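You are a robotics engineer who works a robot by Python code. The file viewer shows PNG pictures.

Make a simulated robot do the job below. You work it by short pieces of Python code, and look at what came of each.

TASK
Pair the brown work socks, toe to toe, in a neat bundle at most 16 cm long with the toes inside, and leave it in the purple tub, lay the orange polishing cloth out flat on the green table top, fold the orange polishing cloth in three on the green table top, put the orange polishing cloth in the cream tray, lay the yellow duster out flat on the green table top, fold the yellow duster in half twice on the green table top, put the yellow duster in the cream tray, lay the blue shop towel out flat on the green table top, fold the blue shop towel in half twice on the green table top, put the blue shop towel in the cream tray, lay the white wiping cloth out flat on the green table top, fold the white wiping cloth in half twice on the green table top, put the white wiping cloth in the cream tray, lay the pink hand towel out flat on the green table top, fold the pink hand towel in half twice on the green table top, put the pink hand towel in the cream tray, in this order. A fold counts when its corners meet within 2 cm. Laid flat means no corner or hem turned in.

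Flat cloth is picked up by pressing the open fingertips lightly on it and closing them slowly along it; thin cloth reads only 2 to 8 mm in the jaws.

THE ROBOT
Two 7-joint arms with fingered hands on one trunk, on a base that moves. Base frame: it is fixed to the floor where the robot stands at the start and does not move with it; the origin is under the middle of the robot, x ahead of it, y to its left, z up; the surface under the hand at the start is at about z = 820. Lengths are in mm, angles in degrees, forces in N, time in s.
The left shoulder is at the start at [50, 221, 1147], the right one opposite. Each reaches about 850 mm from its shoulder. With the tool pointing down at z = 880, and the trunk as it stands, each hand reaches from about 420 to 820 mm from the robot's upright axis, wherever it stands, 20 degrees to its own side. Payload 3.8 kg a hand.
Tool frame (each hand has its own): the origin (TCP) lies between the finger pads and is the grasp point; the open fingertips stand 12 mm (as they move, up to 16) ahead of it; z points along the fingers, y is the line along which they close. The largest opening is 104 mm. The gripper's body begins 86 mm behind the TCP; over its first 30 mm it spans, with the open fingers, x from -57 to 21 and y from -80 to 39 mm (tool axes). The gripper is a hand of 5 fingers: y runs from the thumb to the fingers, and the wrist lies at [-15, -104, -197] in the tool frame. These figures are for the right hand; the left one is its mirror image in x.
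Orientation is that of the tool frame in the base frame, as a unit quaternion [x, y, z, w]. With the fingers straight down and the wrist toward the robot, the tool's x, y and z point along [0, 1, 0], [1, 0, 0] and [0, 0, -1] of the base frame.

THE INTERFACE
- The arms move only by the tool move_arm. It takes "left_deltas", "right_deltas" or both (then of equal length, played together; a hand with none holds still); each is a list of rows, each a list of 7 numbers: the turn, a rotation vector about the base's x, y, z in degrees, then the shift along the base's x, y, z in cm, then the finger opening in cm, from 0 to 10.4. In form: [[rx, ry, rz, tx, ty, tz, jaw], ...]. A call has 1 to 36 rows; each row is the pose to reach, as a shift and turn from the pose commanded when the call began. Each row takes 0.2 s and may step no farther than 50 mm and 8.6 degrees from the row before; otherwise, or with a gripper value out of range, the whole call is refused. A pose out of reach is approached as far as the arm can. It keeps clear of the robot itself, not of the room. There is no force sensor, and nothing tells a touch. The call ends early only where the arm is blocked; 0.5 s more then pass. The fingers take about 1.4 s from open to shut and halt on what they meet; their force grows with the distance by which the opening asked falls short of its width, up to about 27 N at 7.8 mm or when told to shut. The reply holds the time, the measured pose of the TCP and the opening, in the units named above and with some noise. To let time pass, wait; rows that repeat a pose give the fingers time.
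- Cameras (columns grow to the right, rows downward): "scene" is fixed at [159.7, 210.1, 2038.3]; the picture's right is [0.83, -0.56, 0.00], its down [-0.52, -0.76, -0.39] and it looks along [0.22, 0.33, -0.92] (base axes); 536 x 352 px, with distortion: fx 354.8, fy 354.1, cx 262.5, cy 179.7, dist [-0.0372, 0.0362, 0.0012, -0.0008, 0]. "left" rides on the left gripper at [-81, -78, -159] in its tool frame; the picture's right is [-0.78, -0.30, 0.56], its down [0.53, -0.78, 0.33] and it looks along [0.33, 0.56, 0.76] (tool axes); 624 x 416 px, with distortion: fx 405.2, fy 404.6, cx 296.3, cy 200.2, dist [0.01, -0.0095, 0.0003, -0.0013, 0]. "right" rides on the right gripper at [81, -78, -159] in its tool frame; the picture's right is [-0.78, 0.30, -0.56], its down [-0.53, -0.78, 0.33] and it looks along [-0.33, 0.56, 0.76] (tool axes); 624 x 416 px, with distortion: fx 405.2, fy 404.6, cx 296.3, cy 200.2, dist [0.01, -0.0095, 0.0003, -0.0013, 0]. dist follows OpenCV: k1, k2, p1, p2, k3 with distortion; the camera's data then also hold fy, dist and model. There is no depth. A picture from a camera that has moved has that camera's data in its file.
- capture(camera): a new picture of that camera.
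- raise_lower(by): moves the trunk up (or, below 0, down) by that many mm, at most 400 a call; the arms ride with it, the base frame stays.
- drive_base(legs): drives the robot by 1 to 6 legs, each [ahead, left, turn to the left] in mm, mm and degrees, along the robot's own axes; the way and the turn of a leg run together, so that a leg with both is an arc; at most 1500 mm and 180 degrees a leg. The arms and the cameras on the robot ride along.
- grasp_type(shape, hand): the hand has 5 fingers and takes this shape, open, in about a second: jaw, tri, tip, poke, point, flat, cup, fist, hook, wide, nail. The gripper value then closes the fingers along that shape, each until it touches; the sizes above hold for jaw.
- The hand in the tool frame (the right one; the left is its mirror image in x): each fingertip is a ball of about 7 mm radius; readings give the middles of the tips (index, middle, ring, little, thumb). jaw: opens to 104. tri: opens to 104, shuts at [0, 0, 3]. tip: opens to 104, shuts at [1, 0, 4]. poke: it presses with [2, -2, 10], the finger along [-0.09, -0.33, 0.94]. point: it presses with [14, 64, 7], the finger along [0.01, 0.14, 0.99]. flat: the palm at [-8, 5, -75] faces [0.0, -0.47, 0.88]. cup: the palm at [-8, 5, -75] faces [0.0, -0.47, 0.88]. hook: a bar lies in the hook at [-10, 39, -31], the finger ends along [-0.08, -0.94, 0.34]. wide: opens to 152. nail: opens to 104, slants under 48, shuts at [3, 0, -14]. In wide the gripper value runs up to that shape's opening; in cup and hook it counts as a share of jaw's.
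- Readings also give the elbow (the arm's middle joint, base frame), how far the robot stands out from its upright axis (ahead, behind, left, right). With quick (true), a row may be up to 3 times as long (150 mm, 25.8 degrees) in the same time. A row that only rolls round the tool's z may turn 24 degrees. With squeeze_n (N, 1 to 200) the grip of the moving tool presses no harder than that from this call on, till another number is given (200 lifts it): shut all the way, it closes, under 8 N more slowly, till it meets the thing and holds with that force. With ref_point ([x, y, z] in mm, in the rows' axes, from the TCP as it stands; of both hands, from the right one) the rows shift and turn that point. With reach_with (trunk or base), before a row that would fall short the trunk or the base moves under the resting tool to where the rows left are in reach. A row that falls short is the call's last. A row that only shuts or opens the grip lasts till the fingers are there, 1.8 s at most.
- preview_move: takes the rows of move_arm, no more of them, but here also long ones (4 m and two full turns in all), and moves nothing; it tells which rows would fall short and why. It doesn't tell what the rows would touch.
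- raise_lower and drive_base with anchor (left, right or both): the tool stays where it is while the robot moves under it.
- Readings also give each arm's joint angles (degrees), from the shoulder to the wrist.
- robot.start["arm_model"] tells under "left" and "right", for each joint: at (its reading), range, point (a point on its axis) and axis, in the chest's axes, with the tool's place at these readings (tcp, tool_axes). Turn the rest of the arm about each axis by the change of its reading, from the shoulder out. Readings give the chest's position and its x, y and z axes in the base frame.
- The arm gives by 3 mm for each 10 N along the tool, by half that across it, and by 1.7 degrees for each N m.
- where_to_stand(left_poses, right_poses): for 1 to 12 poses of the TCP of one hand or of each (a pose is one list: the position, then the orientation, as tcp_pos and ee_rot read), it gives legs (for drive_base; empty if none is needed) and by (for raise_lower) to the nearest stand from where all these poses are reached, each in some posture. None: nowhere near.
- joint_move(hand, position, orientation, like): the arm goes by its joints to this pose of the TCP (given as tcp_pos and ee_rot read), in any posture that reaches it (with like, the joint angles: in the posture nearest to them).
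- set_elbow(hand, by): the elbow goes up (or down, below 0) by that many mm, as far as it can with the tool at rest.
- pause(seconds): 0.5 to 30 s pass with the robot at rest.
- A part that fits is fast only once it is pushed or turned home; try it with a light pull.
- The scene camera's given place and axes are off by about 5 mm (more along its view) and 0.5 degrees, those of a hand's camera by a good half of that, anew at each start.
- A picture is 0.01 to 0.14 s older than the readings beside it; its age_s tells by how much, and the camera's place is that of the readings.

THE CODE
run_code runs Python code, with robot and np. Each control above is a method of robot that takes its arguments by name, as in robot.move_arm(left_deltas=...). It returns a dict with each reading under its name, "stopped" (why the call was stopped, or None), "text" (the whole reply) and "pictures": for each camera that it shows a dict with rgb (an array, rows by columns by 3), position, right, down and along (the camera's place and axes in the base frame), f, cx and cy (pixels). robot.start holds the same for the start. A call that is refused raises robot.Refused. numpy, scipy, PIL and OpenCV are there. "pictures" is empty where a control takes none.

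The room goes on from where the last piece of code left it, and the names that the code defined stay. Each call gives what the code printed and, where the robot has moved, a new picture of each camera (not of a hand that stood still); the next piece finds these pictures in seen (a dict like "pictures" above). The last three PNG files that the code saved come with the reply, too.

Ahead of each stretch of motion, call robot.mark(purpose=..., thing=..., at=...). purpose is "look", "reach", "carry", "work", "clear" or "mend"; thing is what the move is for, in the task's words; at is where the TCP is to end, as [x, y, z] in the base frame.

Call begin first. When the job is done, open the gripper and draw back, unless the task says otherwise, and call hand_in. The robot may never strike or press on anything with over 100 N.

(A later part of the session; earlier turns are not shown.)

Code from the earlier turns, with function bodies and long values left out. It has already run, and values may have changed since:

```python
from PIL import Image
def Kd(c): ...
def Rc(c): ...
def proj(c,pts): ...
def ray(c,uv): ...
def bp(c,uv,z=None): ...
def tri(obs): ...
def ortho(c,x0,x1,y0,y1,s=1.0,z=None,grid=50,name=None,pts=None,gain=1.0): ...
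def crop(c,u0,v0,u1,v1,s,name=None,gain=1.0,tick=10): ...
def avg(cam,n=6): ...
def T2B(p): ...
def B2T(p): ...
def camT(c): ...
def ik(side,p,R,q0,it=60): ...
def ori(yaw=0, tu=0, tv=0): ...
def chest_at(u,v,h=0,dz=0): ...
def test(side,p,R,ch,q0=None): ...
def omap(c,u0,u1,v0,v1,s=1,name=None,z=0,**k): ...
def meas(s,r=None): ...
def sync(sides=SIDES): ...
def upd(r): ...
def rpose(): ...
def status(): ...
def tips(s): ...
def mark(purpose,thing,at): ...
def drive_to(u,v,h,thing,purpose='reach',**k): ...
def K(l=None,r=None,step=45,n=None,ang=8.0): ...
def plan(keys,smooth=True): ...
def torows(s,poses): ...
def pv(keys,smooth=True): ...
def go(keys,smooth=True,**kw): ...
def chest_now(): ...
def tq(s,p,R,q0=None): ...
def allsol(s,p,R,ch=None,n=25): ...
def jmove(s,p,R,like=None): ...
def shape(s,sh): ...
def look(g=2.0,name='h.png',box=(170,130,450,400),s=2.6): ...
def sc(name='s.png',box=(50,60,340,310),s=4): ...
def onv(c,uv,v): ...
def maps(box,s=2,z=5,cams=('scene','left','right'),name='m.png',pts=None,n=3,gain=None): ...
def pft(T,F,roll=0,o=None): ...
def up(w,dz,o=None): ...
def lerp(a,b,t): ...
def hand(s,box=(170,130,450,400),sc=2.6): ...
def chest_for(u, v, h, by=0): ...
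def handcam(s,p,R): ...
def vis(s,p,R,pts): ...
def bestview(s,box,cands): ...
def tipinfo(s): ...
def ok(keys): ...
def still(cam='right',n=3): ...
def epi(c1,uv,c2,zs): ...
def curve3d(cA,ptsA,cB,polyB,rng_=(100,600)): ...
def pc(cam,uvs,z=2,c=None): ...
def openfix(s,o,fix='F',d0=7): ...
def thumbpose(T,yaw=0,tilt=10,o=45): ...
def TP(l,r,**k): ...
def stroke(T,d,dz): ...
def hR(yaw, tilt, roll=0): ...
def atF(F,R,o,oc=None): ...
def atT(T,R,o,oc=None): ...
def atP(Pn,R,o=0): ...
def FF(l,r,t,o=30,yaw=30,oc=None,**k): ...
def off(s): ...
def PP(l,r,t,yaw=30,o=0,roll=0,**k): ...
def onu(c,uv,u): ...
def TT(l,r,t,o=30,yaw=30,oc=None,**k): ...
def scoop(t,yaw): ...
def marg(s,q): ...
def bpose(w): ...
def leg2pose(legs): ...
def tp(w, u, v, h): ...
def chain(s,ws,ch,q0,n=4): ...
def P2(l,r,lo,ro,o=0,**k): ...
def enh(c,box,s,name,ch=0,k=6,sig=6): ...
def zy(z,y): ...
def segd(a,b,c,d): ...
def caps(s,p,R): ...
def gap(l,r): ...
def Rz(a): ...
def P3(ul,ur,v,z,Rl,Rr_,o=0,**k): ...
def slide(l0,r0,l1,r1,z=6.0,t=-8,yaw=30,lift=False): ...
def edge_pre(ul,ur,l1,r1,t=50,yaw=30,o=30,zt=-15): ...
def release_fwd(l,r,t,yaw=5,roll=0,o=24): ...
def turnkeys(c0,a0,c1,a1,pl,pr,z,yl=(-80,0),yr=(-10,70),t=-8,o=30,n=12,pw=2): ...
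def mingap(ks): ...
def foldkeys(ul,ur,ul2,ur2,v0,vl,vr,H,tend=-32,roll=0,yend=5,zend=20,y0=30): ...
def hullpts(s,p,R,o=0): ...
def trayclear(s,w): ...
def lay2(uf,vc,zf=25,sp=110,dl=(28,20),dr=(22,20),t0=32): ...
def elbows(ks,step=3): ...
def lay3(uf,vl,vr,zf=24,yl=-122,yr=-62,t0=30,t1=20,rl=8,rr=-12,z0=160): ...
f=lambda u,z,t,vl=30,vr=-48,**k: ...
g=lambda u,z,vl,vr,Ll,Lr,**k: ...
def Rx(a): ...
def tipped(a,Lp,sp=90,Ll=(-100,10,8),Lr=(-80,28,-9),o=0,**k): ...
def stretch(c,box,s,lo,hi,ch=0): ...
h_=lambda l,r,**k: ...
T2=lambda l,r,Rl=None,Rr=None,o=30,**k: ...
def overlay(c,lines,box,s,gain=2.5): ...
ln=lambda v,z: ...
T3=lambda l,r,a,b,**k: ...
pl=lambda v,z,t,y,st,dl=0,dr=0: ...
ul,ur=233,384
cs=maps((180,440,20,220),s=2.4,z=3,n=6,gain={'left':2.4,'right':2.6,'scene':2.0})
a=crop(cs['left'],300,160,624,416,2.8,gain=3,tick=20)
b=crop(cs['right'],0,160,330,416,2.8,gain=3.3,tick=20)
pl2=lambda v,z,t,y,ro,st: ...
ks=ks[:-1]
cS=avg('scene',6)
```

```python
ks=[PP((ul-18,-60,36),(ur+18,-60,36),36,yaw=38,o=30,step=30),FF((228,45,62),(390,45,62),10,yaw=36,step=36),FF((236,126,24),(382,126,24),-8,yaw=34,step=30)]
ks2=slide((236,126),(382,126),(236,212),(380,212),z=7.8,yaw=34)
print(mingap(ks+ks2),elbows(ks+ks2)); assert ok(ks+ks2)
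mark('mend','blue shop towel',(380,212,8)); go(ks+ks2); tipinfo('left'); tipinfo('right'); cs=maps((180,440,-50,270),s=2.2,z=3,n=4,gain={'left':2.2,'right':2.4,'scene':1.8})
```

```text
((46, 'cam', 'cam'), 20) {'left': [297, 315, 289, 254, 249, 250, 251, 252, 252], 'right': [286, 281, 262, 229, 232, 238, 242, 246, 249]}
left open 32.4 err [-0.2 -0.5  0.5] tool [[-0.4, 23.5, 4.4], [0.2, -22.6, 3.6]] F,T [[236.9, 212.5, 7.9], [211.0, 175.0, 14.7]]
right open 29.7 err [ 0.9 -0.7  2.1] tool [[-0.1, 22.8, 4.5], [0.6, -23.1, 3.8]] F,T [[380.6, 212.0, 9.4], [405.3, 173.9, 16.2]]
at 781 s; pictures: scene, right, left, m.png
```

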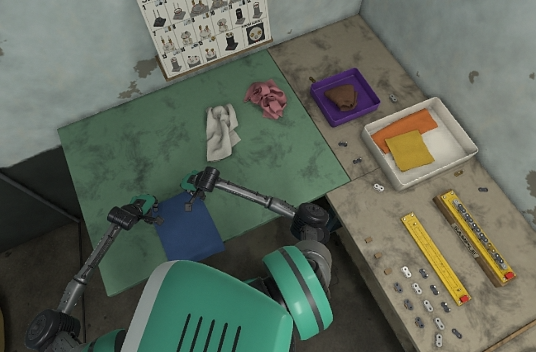

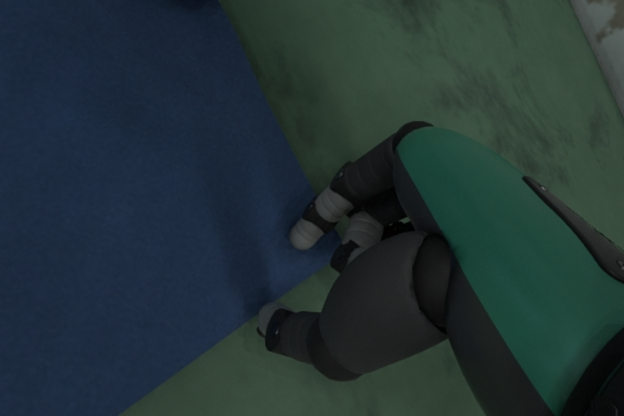

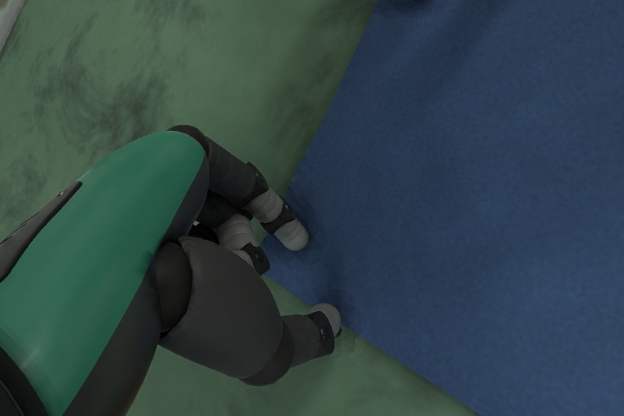

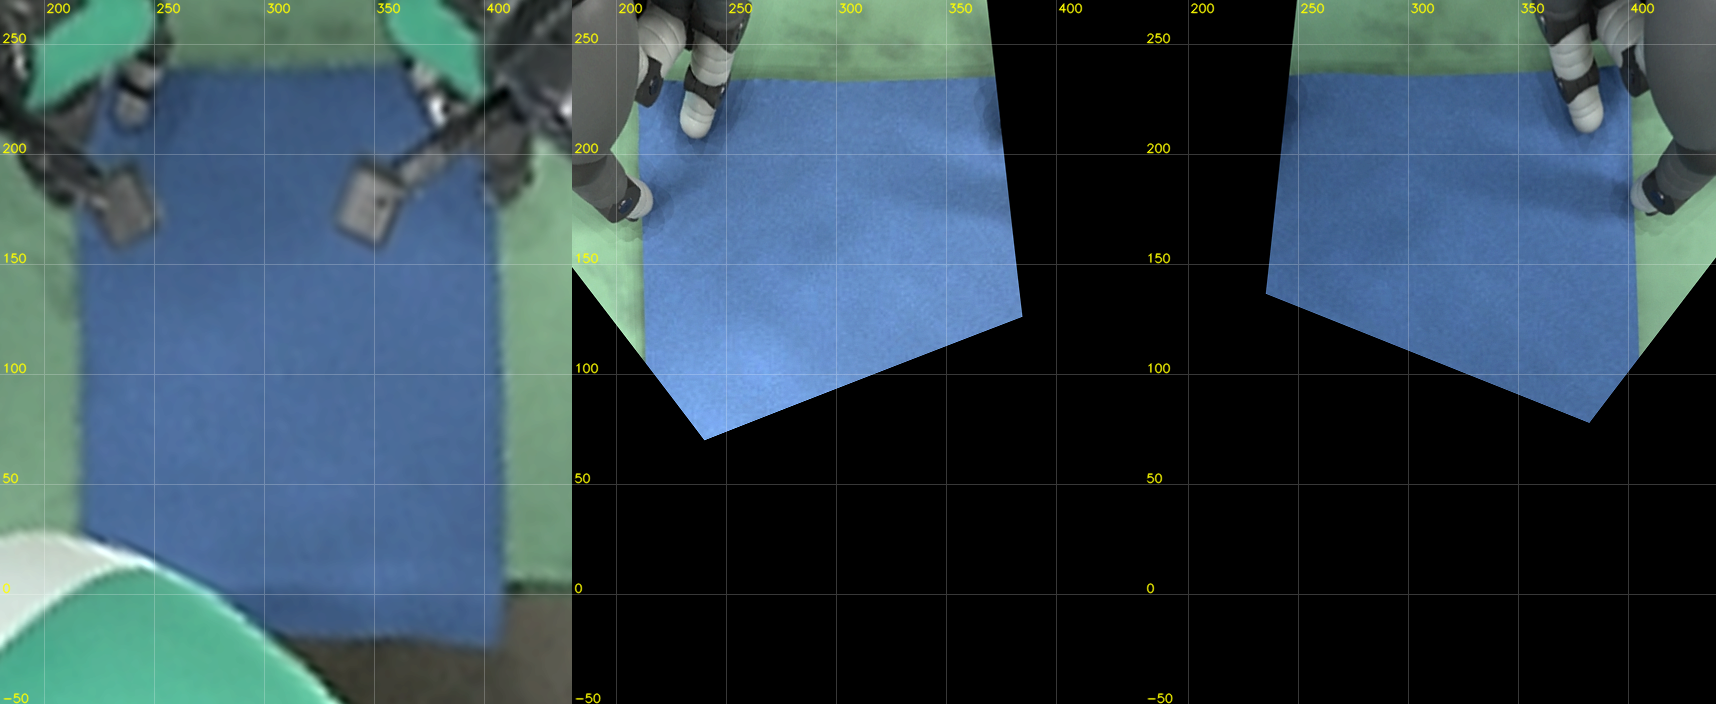

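```python
ks=[FF((236,210,26),(380,210,26),-6,yaw=34,step=10),FF((232,90,50),(388,90,50),14,o=40,yaw=35,step=40),FF((232,-10,36),(392,-10,36),38,o=52,yaw=35,step=36),
    TT((218,-52,-38),(404,-52,-38),50,o=56,yaw=35,n=4)]
print(mingap(ks),elbows(ks)); assert ok(ks)
mark('mend','blue shop towel',(388,-8,4)); go(ks)
cL=avg('left',8); cR_=avg('right',8)
Image.fromarray(np.hstack([crop(cL,240,150,480,370,3.8,gain=3.4,tick=20),crop(cR_,0,20,240,240,3.8,gain=4.6,tick=20)])).save('h.png')
```

```text
((50, 'cam', 'cam'), 0) {'left': [254, 254, 274, 269, 244, 246], 'right': [223, 228, 269, 228, 210, 212]}
at 785 s; pictures: scene, right, left, h.png
```

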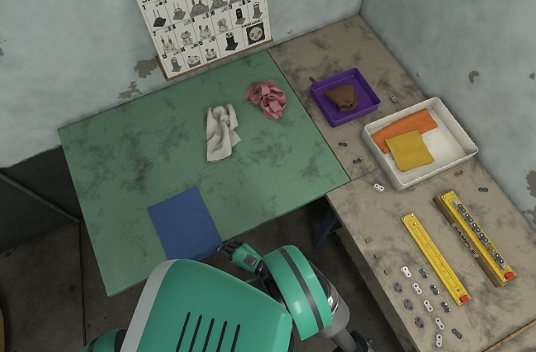

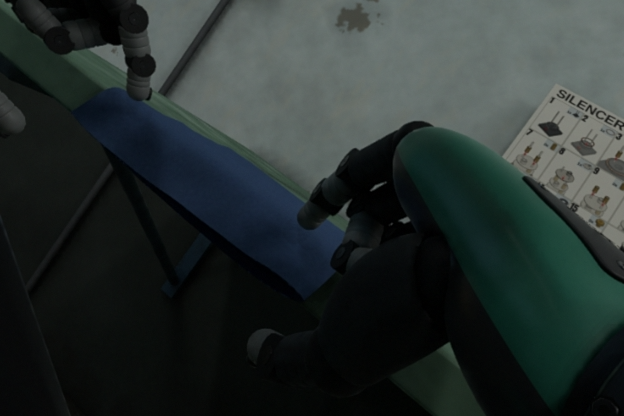

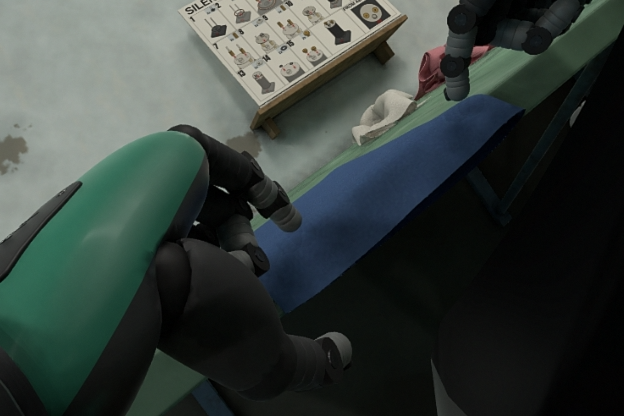

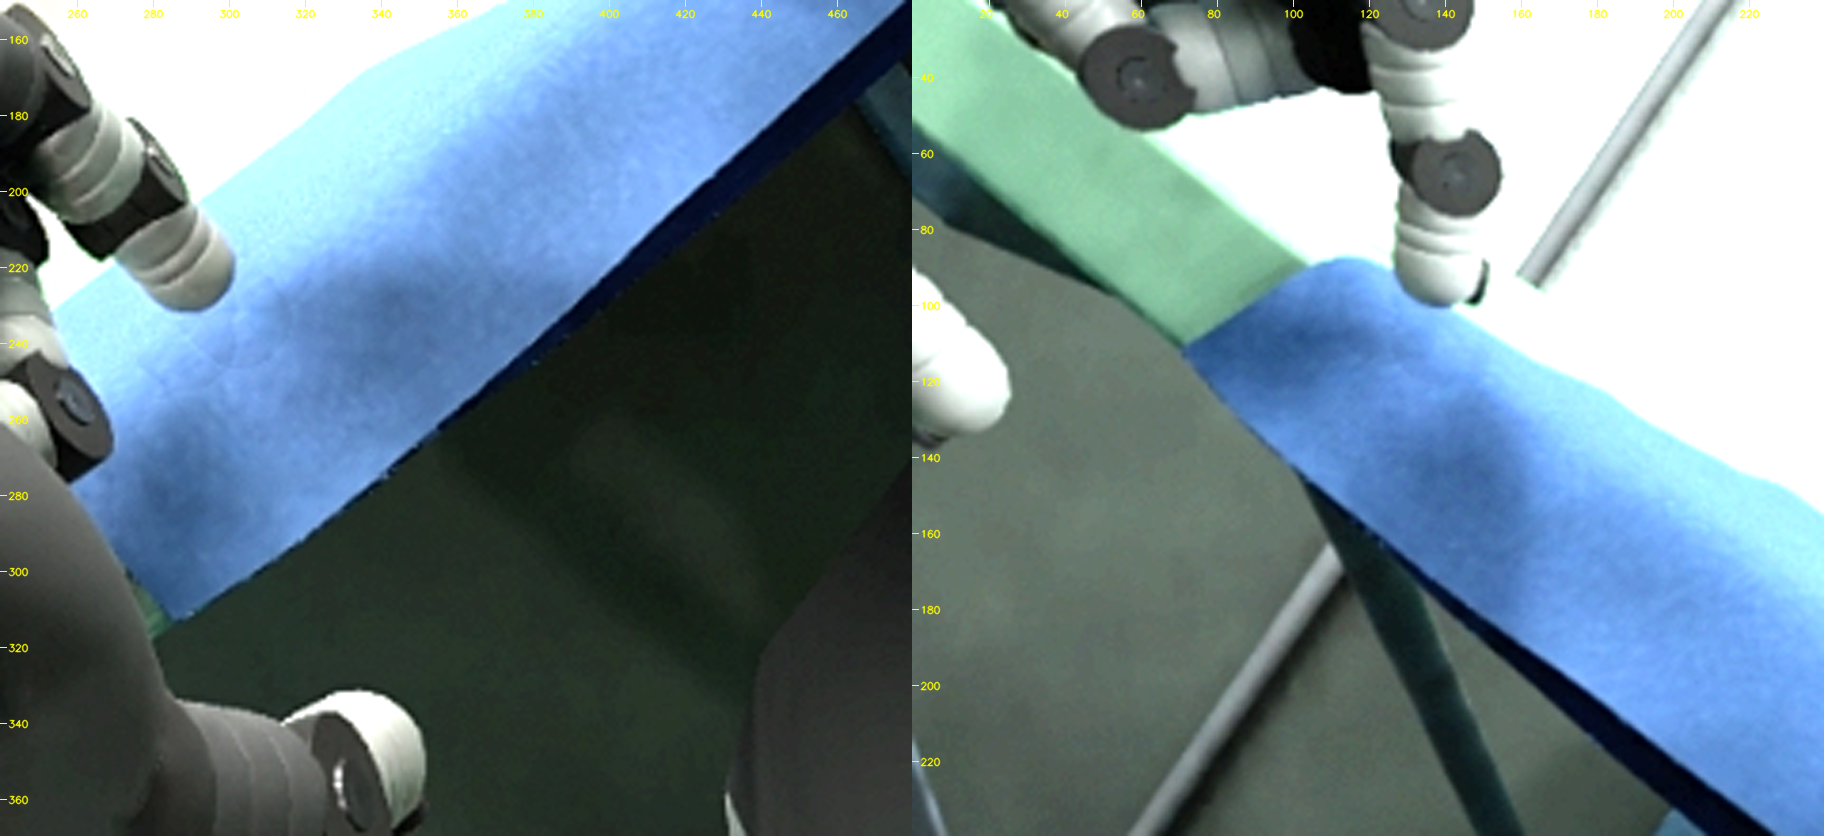

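```python
print(tri([(camT(cL),[(285,313)]),(camT(cR_),[(72,111)])]))
print(tri([(camT(cL),[(524,112)]),(camT(cR_),[(304,300)])]))
for uv in [(355,264),(400,226),(440,197),(476,168)]:
    print(uv,[onv(cL,[uv],v)[0].round().tolist() for v in (-8,-14,-20)])
print(epi(cL,(440,197),cR_,[-36,-32,-28,-24,-20]))
Image.fromarray(np.hstack([crop(cL,380,80,560,240,5,gain=5,tick=20),crop(cR_,150,170,330,330,5,gain=7,tick=20)])).save('h.png'); print(camT(cL)['position'])
```

```text
(array([213.71075767, -17.33423709, -23.12862578]), [1.7, 1.7])
(array([402.65096852, -23.18466213, -20.61018755]), [1.5, 1.5])
(355, 264) [[262.0, -8.0, -31.0], [260.0, -14.0, -30.0], [258.0, -20.0, -28.0]]
(400, 226) [[298.0, -8.0, -31.0], [295.0, -14.0, -30.0], [292.0, -20.0, -28.0]]
(440, 197) [[331.0, -8.0, -34.0], [327.0, -14.0, -32.0], [323.0, -20.0, -30.0]]
(476, 168) [[363.0, -8.0, -34.0], [359.0, -14.0, -32.0], [354.0, -20.0, -31.0]]
[[336.    0.  -36.  209.9 245.7]
 [328.  -13.  -32.  192.8 231.4]
 [319.  -26.  -28.  173.9 215.8]
 [311.  -40.  -24.  153.1 198.5]
 [303.  -53.  -20.  130.  179.2]]
[ 197.77308421 -224.18899875   30.9       ]
at 785 s; pictures: h.png
```

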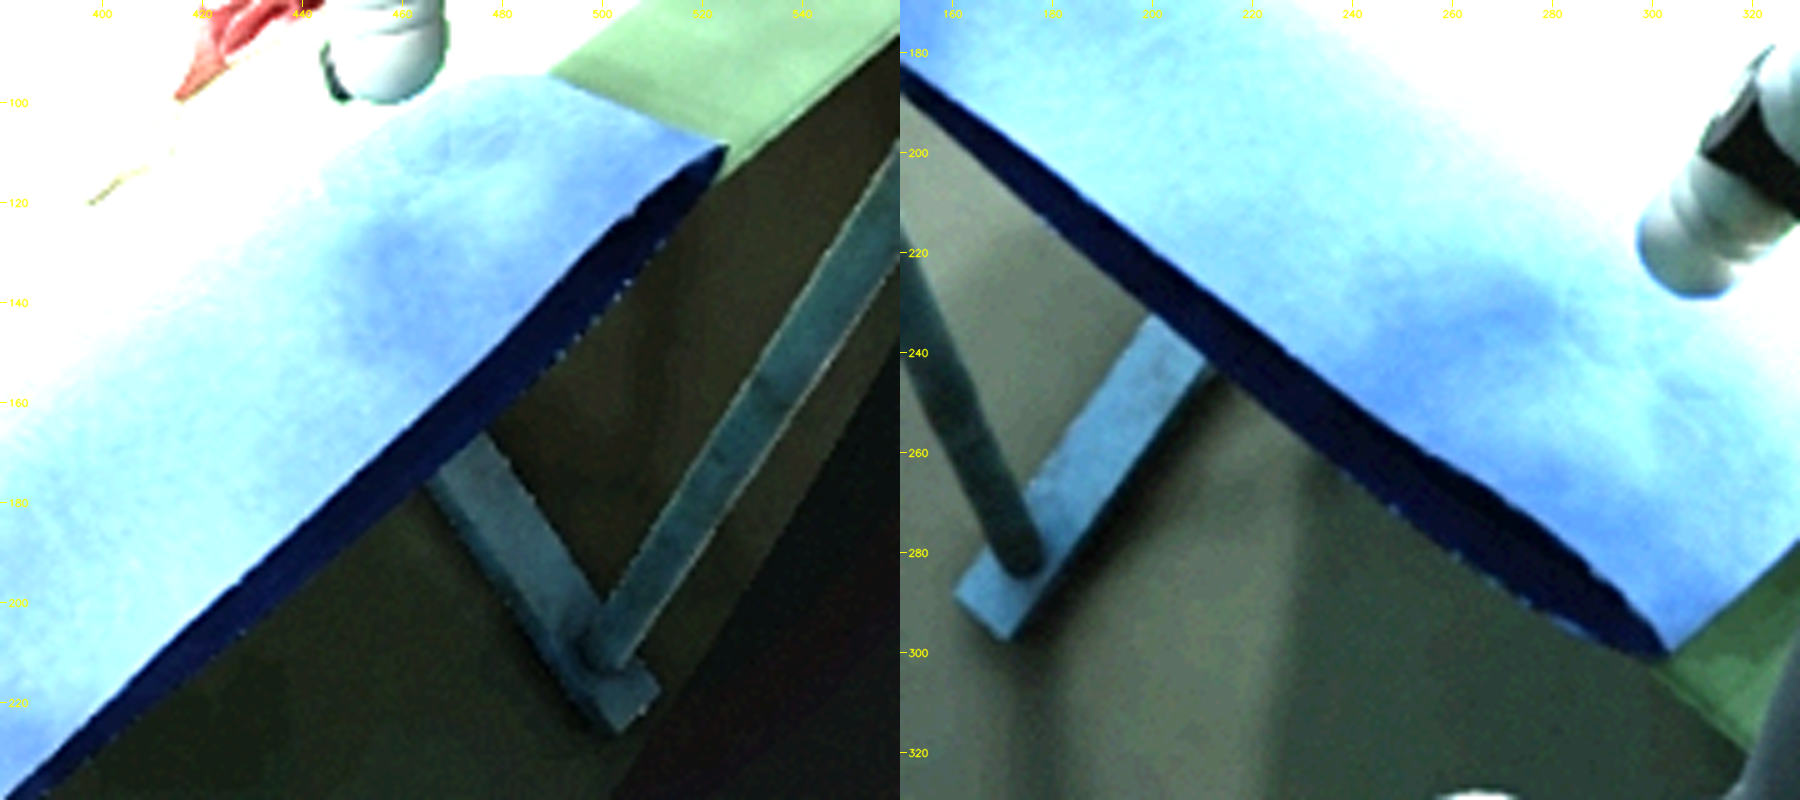

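```python
TY=lambda l,r,o,**k:TT(l,r,50,o=o,yaw=35,**k)
ks=[TY((258,-28,-46),(396,-28,-46),68,step=22),TY((272,-6,-45),(392,-6,-45),68,n=2),TY((269,-9,-34),(392,-10,-34),60,n=2),TY((262,-11,-24),(392,-14,-26),52,n=2),TY((238,-9.5,-20),(392,-17,-20),46,n=3),TY((234,-19,-12),(392,-19,-12),34,n=2)]
print(mingap(ks),elbows(ks)); assert ok(ks)
go(ks); cL=avg('left',6); cR_=avg('right',6)
Image.fromarray(np.hstack([crop(cL,240,170,440,370,4.5,gain=3.4,tick=20),crop(cR_,0,20,200,220,4.5,gain=4.6,tick=20)])).save('h.png'); look(g=3,name='h2.png'); tipinfo('left'); tipinfo('right')
```

```text
((68, 'thumb', 'thumb'), 4) {'left': [231, 207, 210, 225, 240, 244], 'right': [206, 188, 192, 200, 206, 211]}
left open 35.9 err [ 0.6 -0.7 -1.7] tool [[0.4, 22.7, 3.5], [0.0, -23.2, 1.6]] F,T [[251.7, 5.5, 21.7], [234.4, -20.1, -12.3]]
right open 32.5 err [ 0.9 -0.9 -0.5] tool [[0.2, 22.8, 4.6], [0.1, -24.2, 3.0]] F,T [[374.8, 5.8, 22.2], [392.8, -20.1, -12.7]]
at 788 s; pictures: scene, right, left, h.png, h2.png
```

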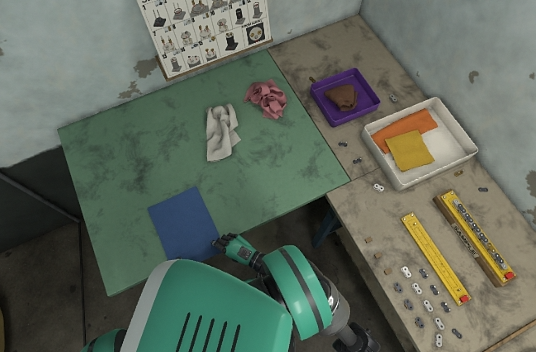

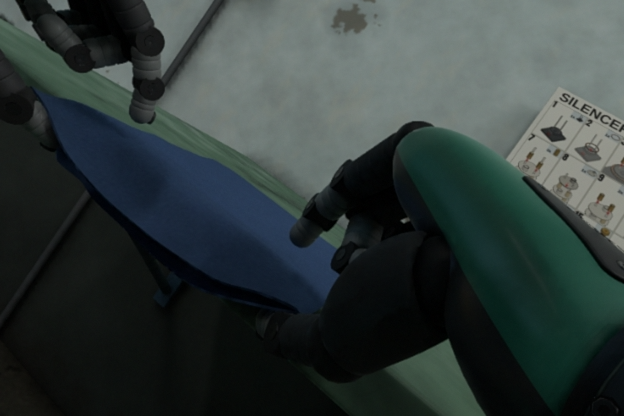

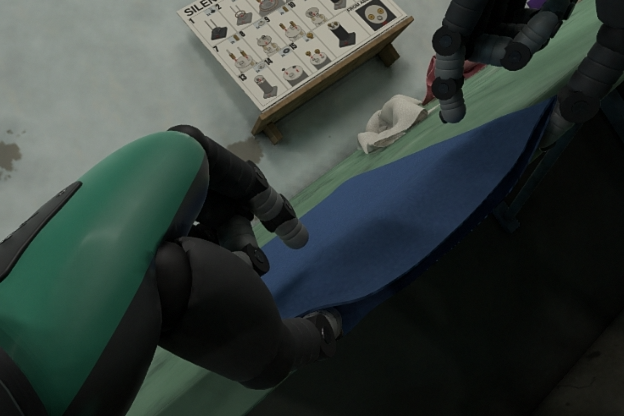

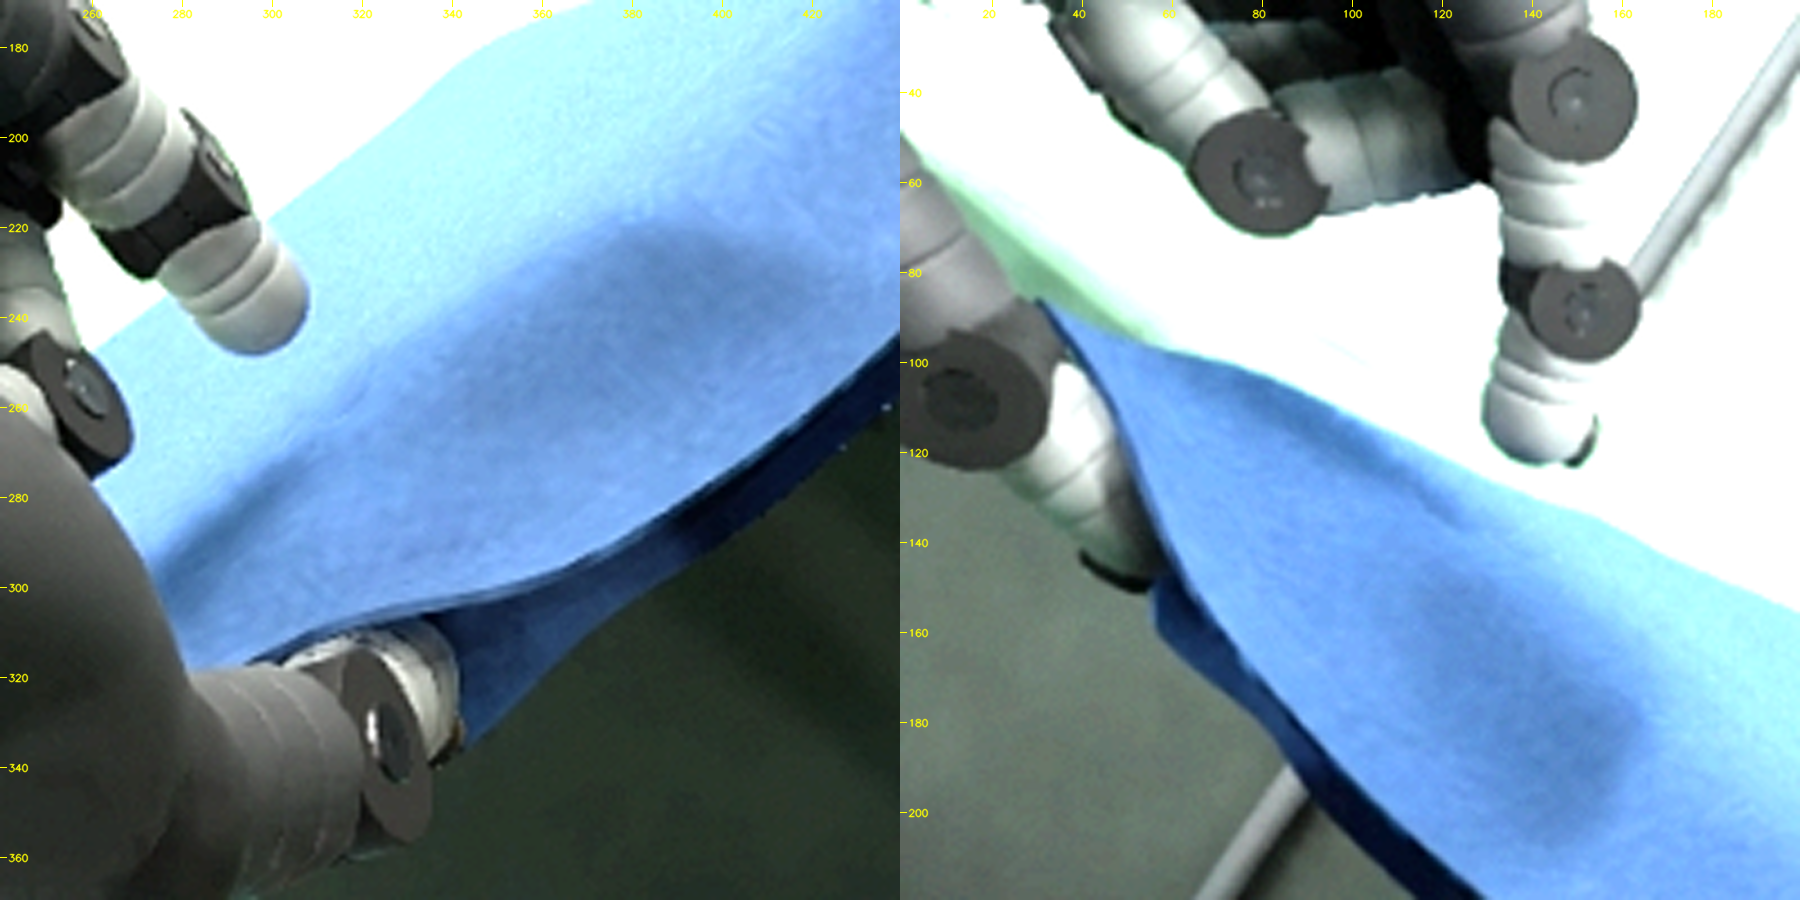

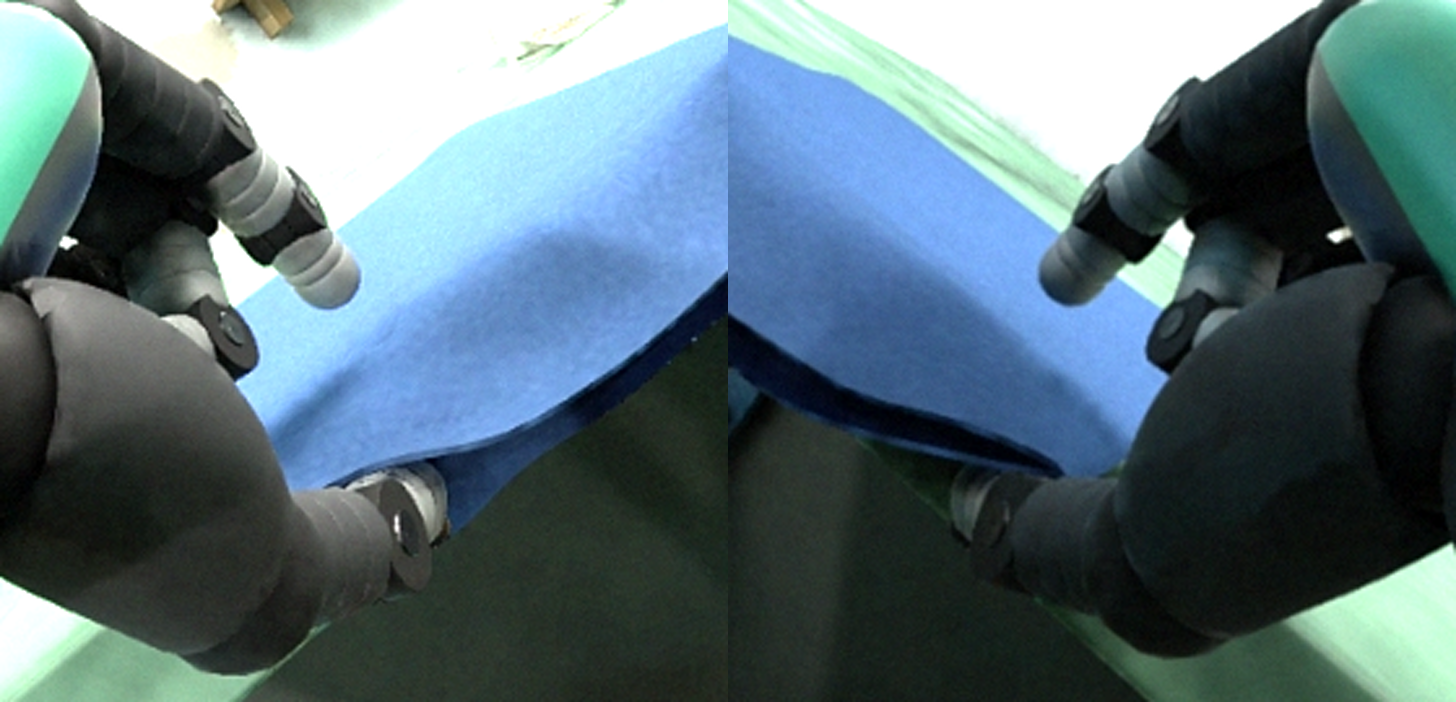

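```python
print(tri([(camT(cL),[(343,336)]),(camT(cR_),[(57,158)])]))
print(epi(cR_,(57,158),cL,[-34,-30,-26,-22,-18]))
print(epi(cR_,(80,181),cL,[-38,-34,-30,-26,-22]))
print(epi(cR_,(100,203),cL,[-38,-34,-30,-26,-22]))
print(proj(camT(cR_),[(218,-5,-28),(218,-10,-25),(230,-5,-28),(218,0,0),(218,0,-28)]).round())
print(proj(camT(cL),[(218,-5,-28),(218,-10,-25),(230,-5,-28),(218,0,0),(218,0,-28)]).round())
```

```text
(array([240.27265   , -12.73815137, -24.36401854]), [2.0, 2.0])
[[213.   16.  -34.  291.5 370.6]
 [222.    7.  -30.  306.5 357.1]
 [232.   -3.  -26.  322.6 342.6]
 [242.  -13.  -22.  340.  326.9]
 [251.  -23.  -18.  358.7 310. ]]
[[232.   23.  -38.  319.8 349. ]
 [240.   13.  -34.  333.  337. ]
 [248.    3.  -30.  347.2 324.2]
 [257.   -6.  -26.  362.4 310.4]
 [265.  -16.  -22.  378.8 295.5]]
[[257.   18.  -38.  357.7 320. ]
 [264.    8.  -34.  370.4 308.5]
 [272.   -1.  -30.  384.  296.1]
 [279.  -11.  -26.  398.6 282.8]
 [286.  -20.  -22.  414.3 268.5]]
[[ 38. 147.]
 [ 34. 141.]
 [ 51. 158.]
 [ 71. 111.]
 [ 45. 149.]]
[[304. 367.]
 [303. 365.]
 [323. 349.]
 [267. 318.]
 [301. 364.]]
at 788 s; pictures: none, as the robot has not moved
```

```python
ur=385; Rr1=hR(35,50)
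go([K(r=atP((ur,-10,3),Rr1,28),n=2)]); go([K(r=atP((ur,-10,3),Rr1,0),n=1)],squeeze_n=8)
TL=lambda p,o,yaw=-42:atT(p,hR(yaw,50),o)
ks=[K(l=TL((226,-42,-24),44,-35),r=atP((ur,-12,10),Rr1,0),n=2),K(l=TL((262,-44,-44),62),r=atP((ur,-14,20),Rr1,0),n=3),K(l=TL((306,-24,-45),64),n=3),K(l=TL((318,-8,-42),64),n=2),K(l=TL((318,-9,-17),44),n=3)]
print(mingap(ks),elbows(ks)); assert ok(ks)
go(ks); cL=avg('left',6); cR_=avg('right',6)
Image.fromarray(np.hstack([crop(cL,220,130,500,380,3.3,gain=3.4,tick=20),crop(cR_,40,100,340,350,3.3,gain=4.6,tick=20)])).save('h.png'); tipinfo('left'); tipinfo('right')
```

```text
((38, 'thumb', 'thumb'), 12) {'left': [245, 235, 207, 193, 200, 199], 'right': [206, 213, 216, 217, 219, 222]}
left open 33.8 err [-2.  -1.  -0.9] tool [[0.3, 21.1, 3.5], [0.6, -23.2, 2.3]] F,T [[337.6, 14.5, 20.0], [317.7, -7.3, -13.0]]
right open 0.0 err [ 1.4 -0.2 -0.5] tool [[1.1, 6.3, 5.1], [0.0, -8.1, 3.7]] F,T [[382.4, -10.5, 23.3], [389.2, -18.3, 13.1]]
at 794 s; pictures: scene, right, left, h.png
```

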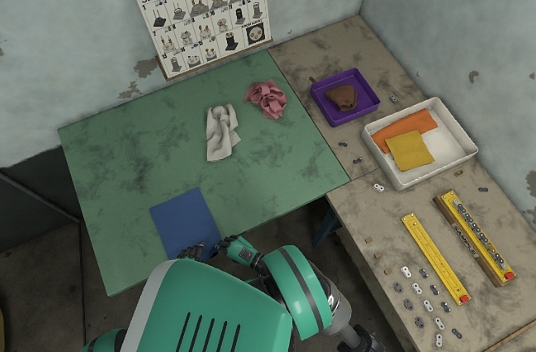

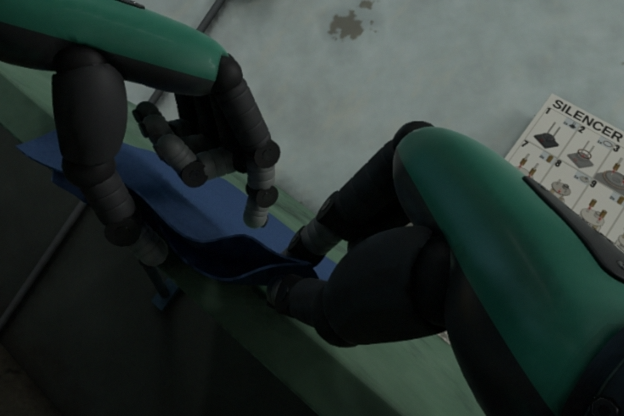

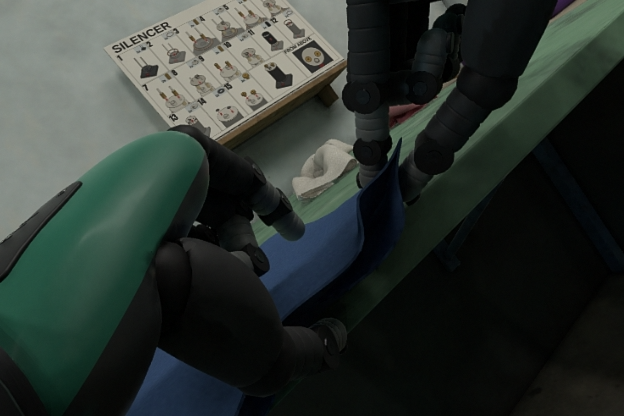

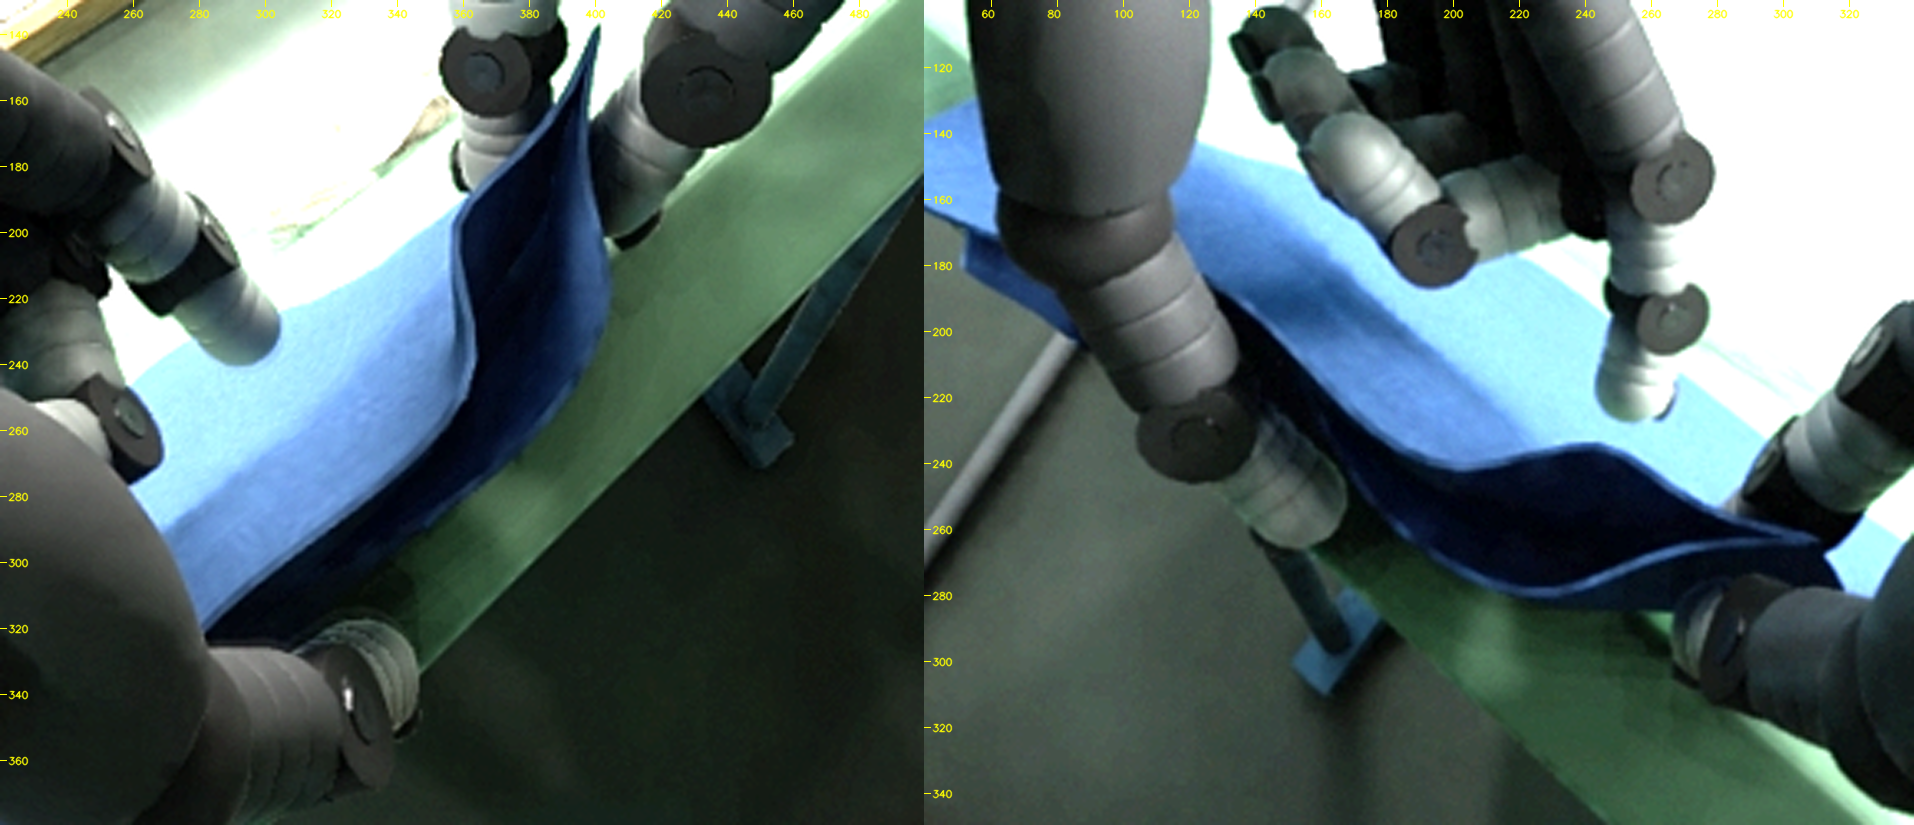

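```python
ks=[K(l=TL((280,-8,-15),42),r=atP((ur,-13,14),Rr1,0),step=13),K(l=TL((240,-8,-13),40,-38),r=atP((ur,-11,6),Rr1,0),step=11)]
go(ks); cL=avg('left',6); cR_=avg('right',6)
Image.fromarray(np.hstack([crop(cL,240,170,440,370,4.5,gain=3.4,tick=20),crop(cR_,0,20,200,220,4.5,gain=4.6,tick=20)])).save('h.png'); tipinfo('left'); tipinfo('right'); cS=avg('scene',6); omap(cS,160,460,-60,260,2.4,'m.png',z=2,gain=1.9)
```

```text
left open 40.6 err [-1.1 -0.8 -1.3] tool [[0.5, 29.2, 4.0], [-0.1, -28.5, 2.9]] F,T [[261.2, 20.6, 28.0], [238.4, -9.6, -15.5]]
right open 0.0 err [ 0.5 -0.9 -1. ] tool [[1.1, 6.3, 5.1], [0.0, -8.1, 3.7]] F,T [[381.5, -8.2, 8.8], [388.3, -16.0, -1.4]]
at 796 s; pictures: scene, right, left, h.png, m.png
```

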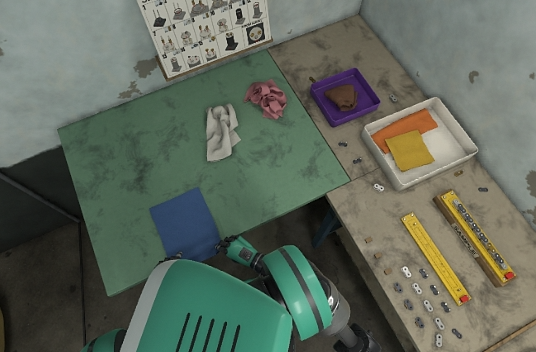

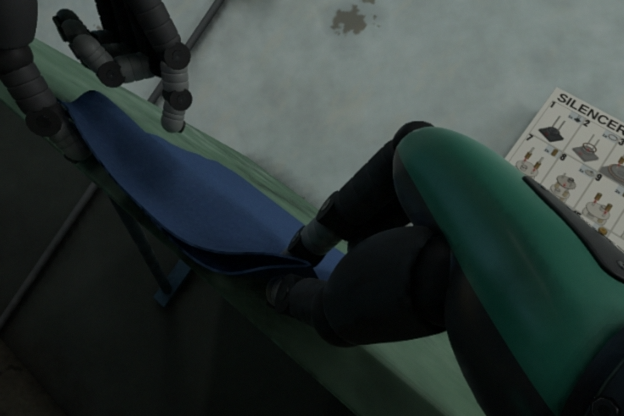

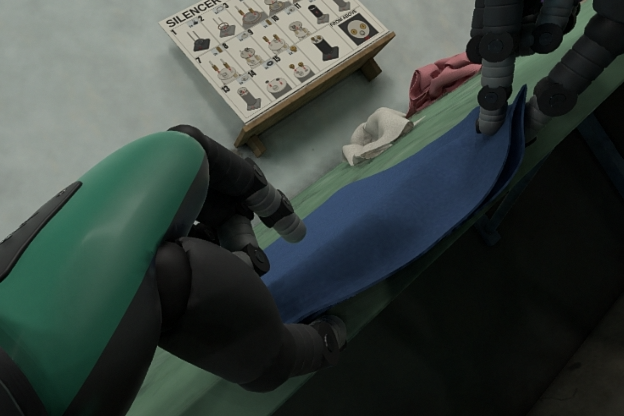

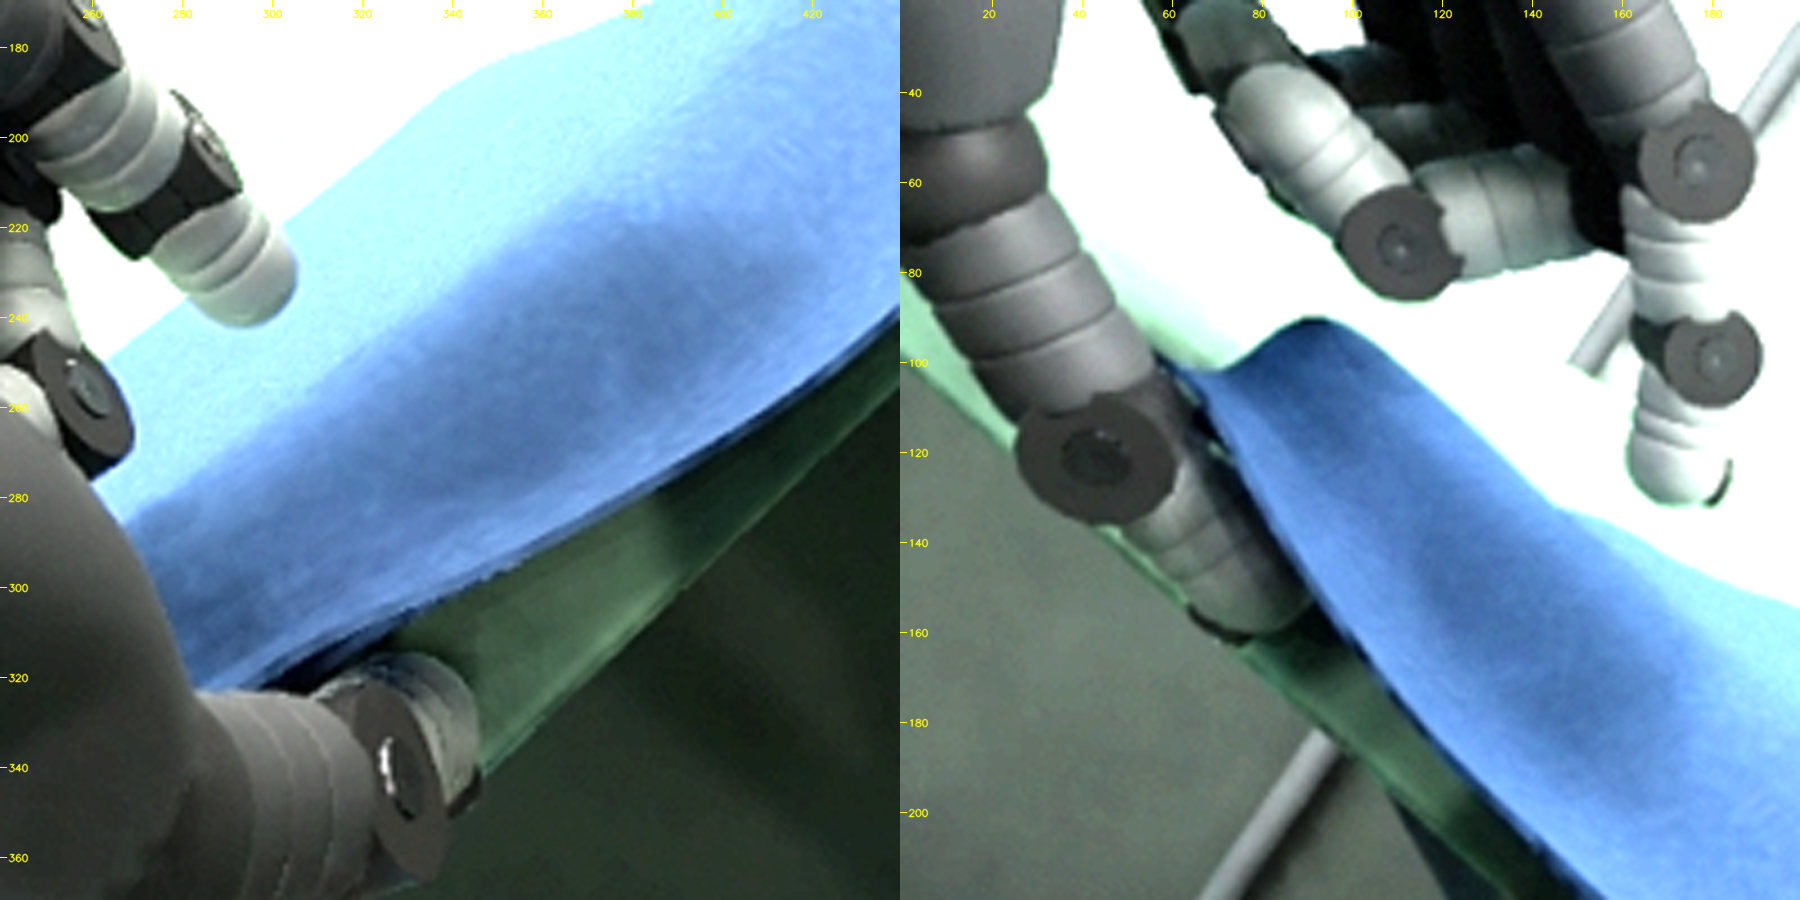

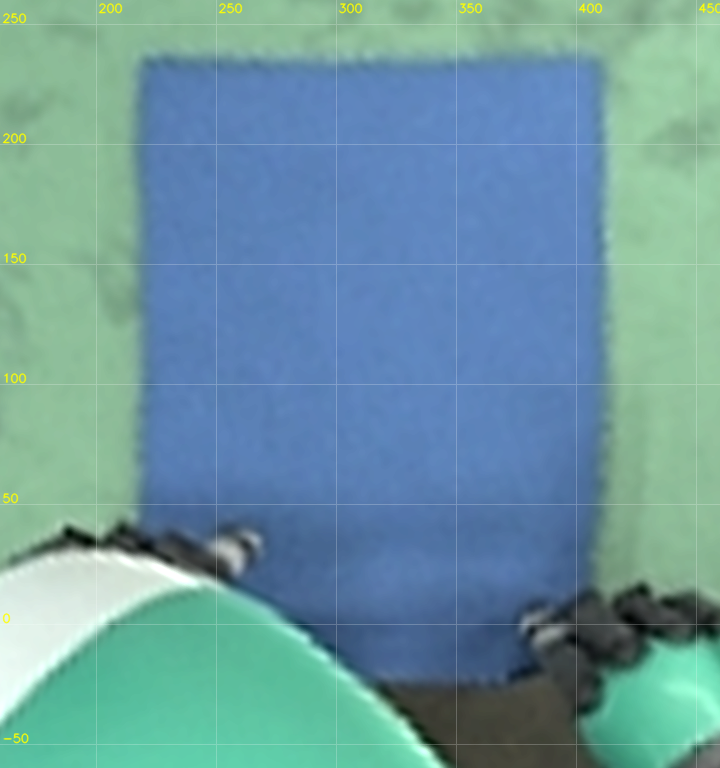

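```python
Rl1=hR(-37,50)
go([K(l=atP((242,-2,8),Rl1,24),n=2)]); go([K(l=atP((242,-2,8),Rl1,0),n=1)],squeeze_n=8)
cL=avg('left',6); cR_=avg('right',6)
Image.fromarray(np.hstack([crop(cL,220,170,420,370,4.5,gain=3.4,tick=20),crop(cR_,0,20,200,220,4.5,gain=4.6,tick=20)])).save('h.png'); tipinfo('left'); tipinfo('right')
```

```text
left open 10.0 err [-1.4  0.1 -2.1] tool [[-1.2, 11.9, 4.3], [0.0, -13.6, 4.0]] F,T [[246.5, 4.0, 14.5], [235.6, -8.5, -4.9]]
right open 0.0 err [ 0.6 -1.1 -1.1] tool [[1.1, 6.3, 5.1], [0.0, -8.1, 3.7]] F,T [[381.6, -8.4, 8.7], [388.4, -16.2, -1.5]]
at 798 s; pictures: scene, left, h.png
```

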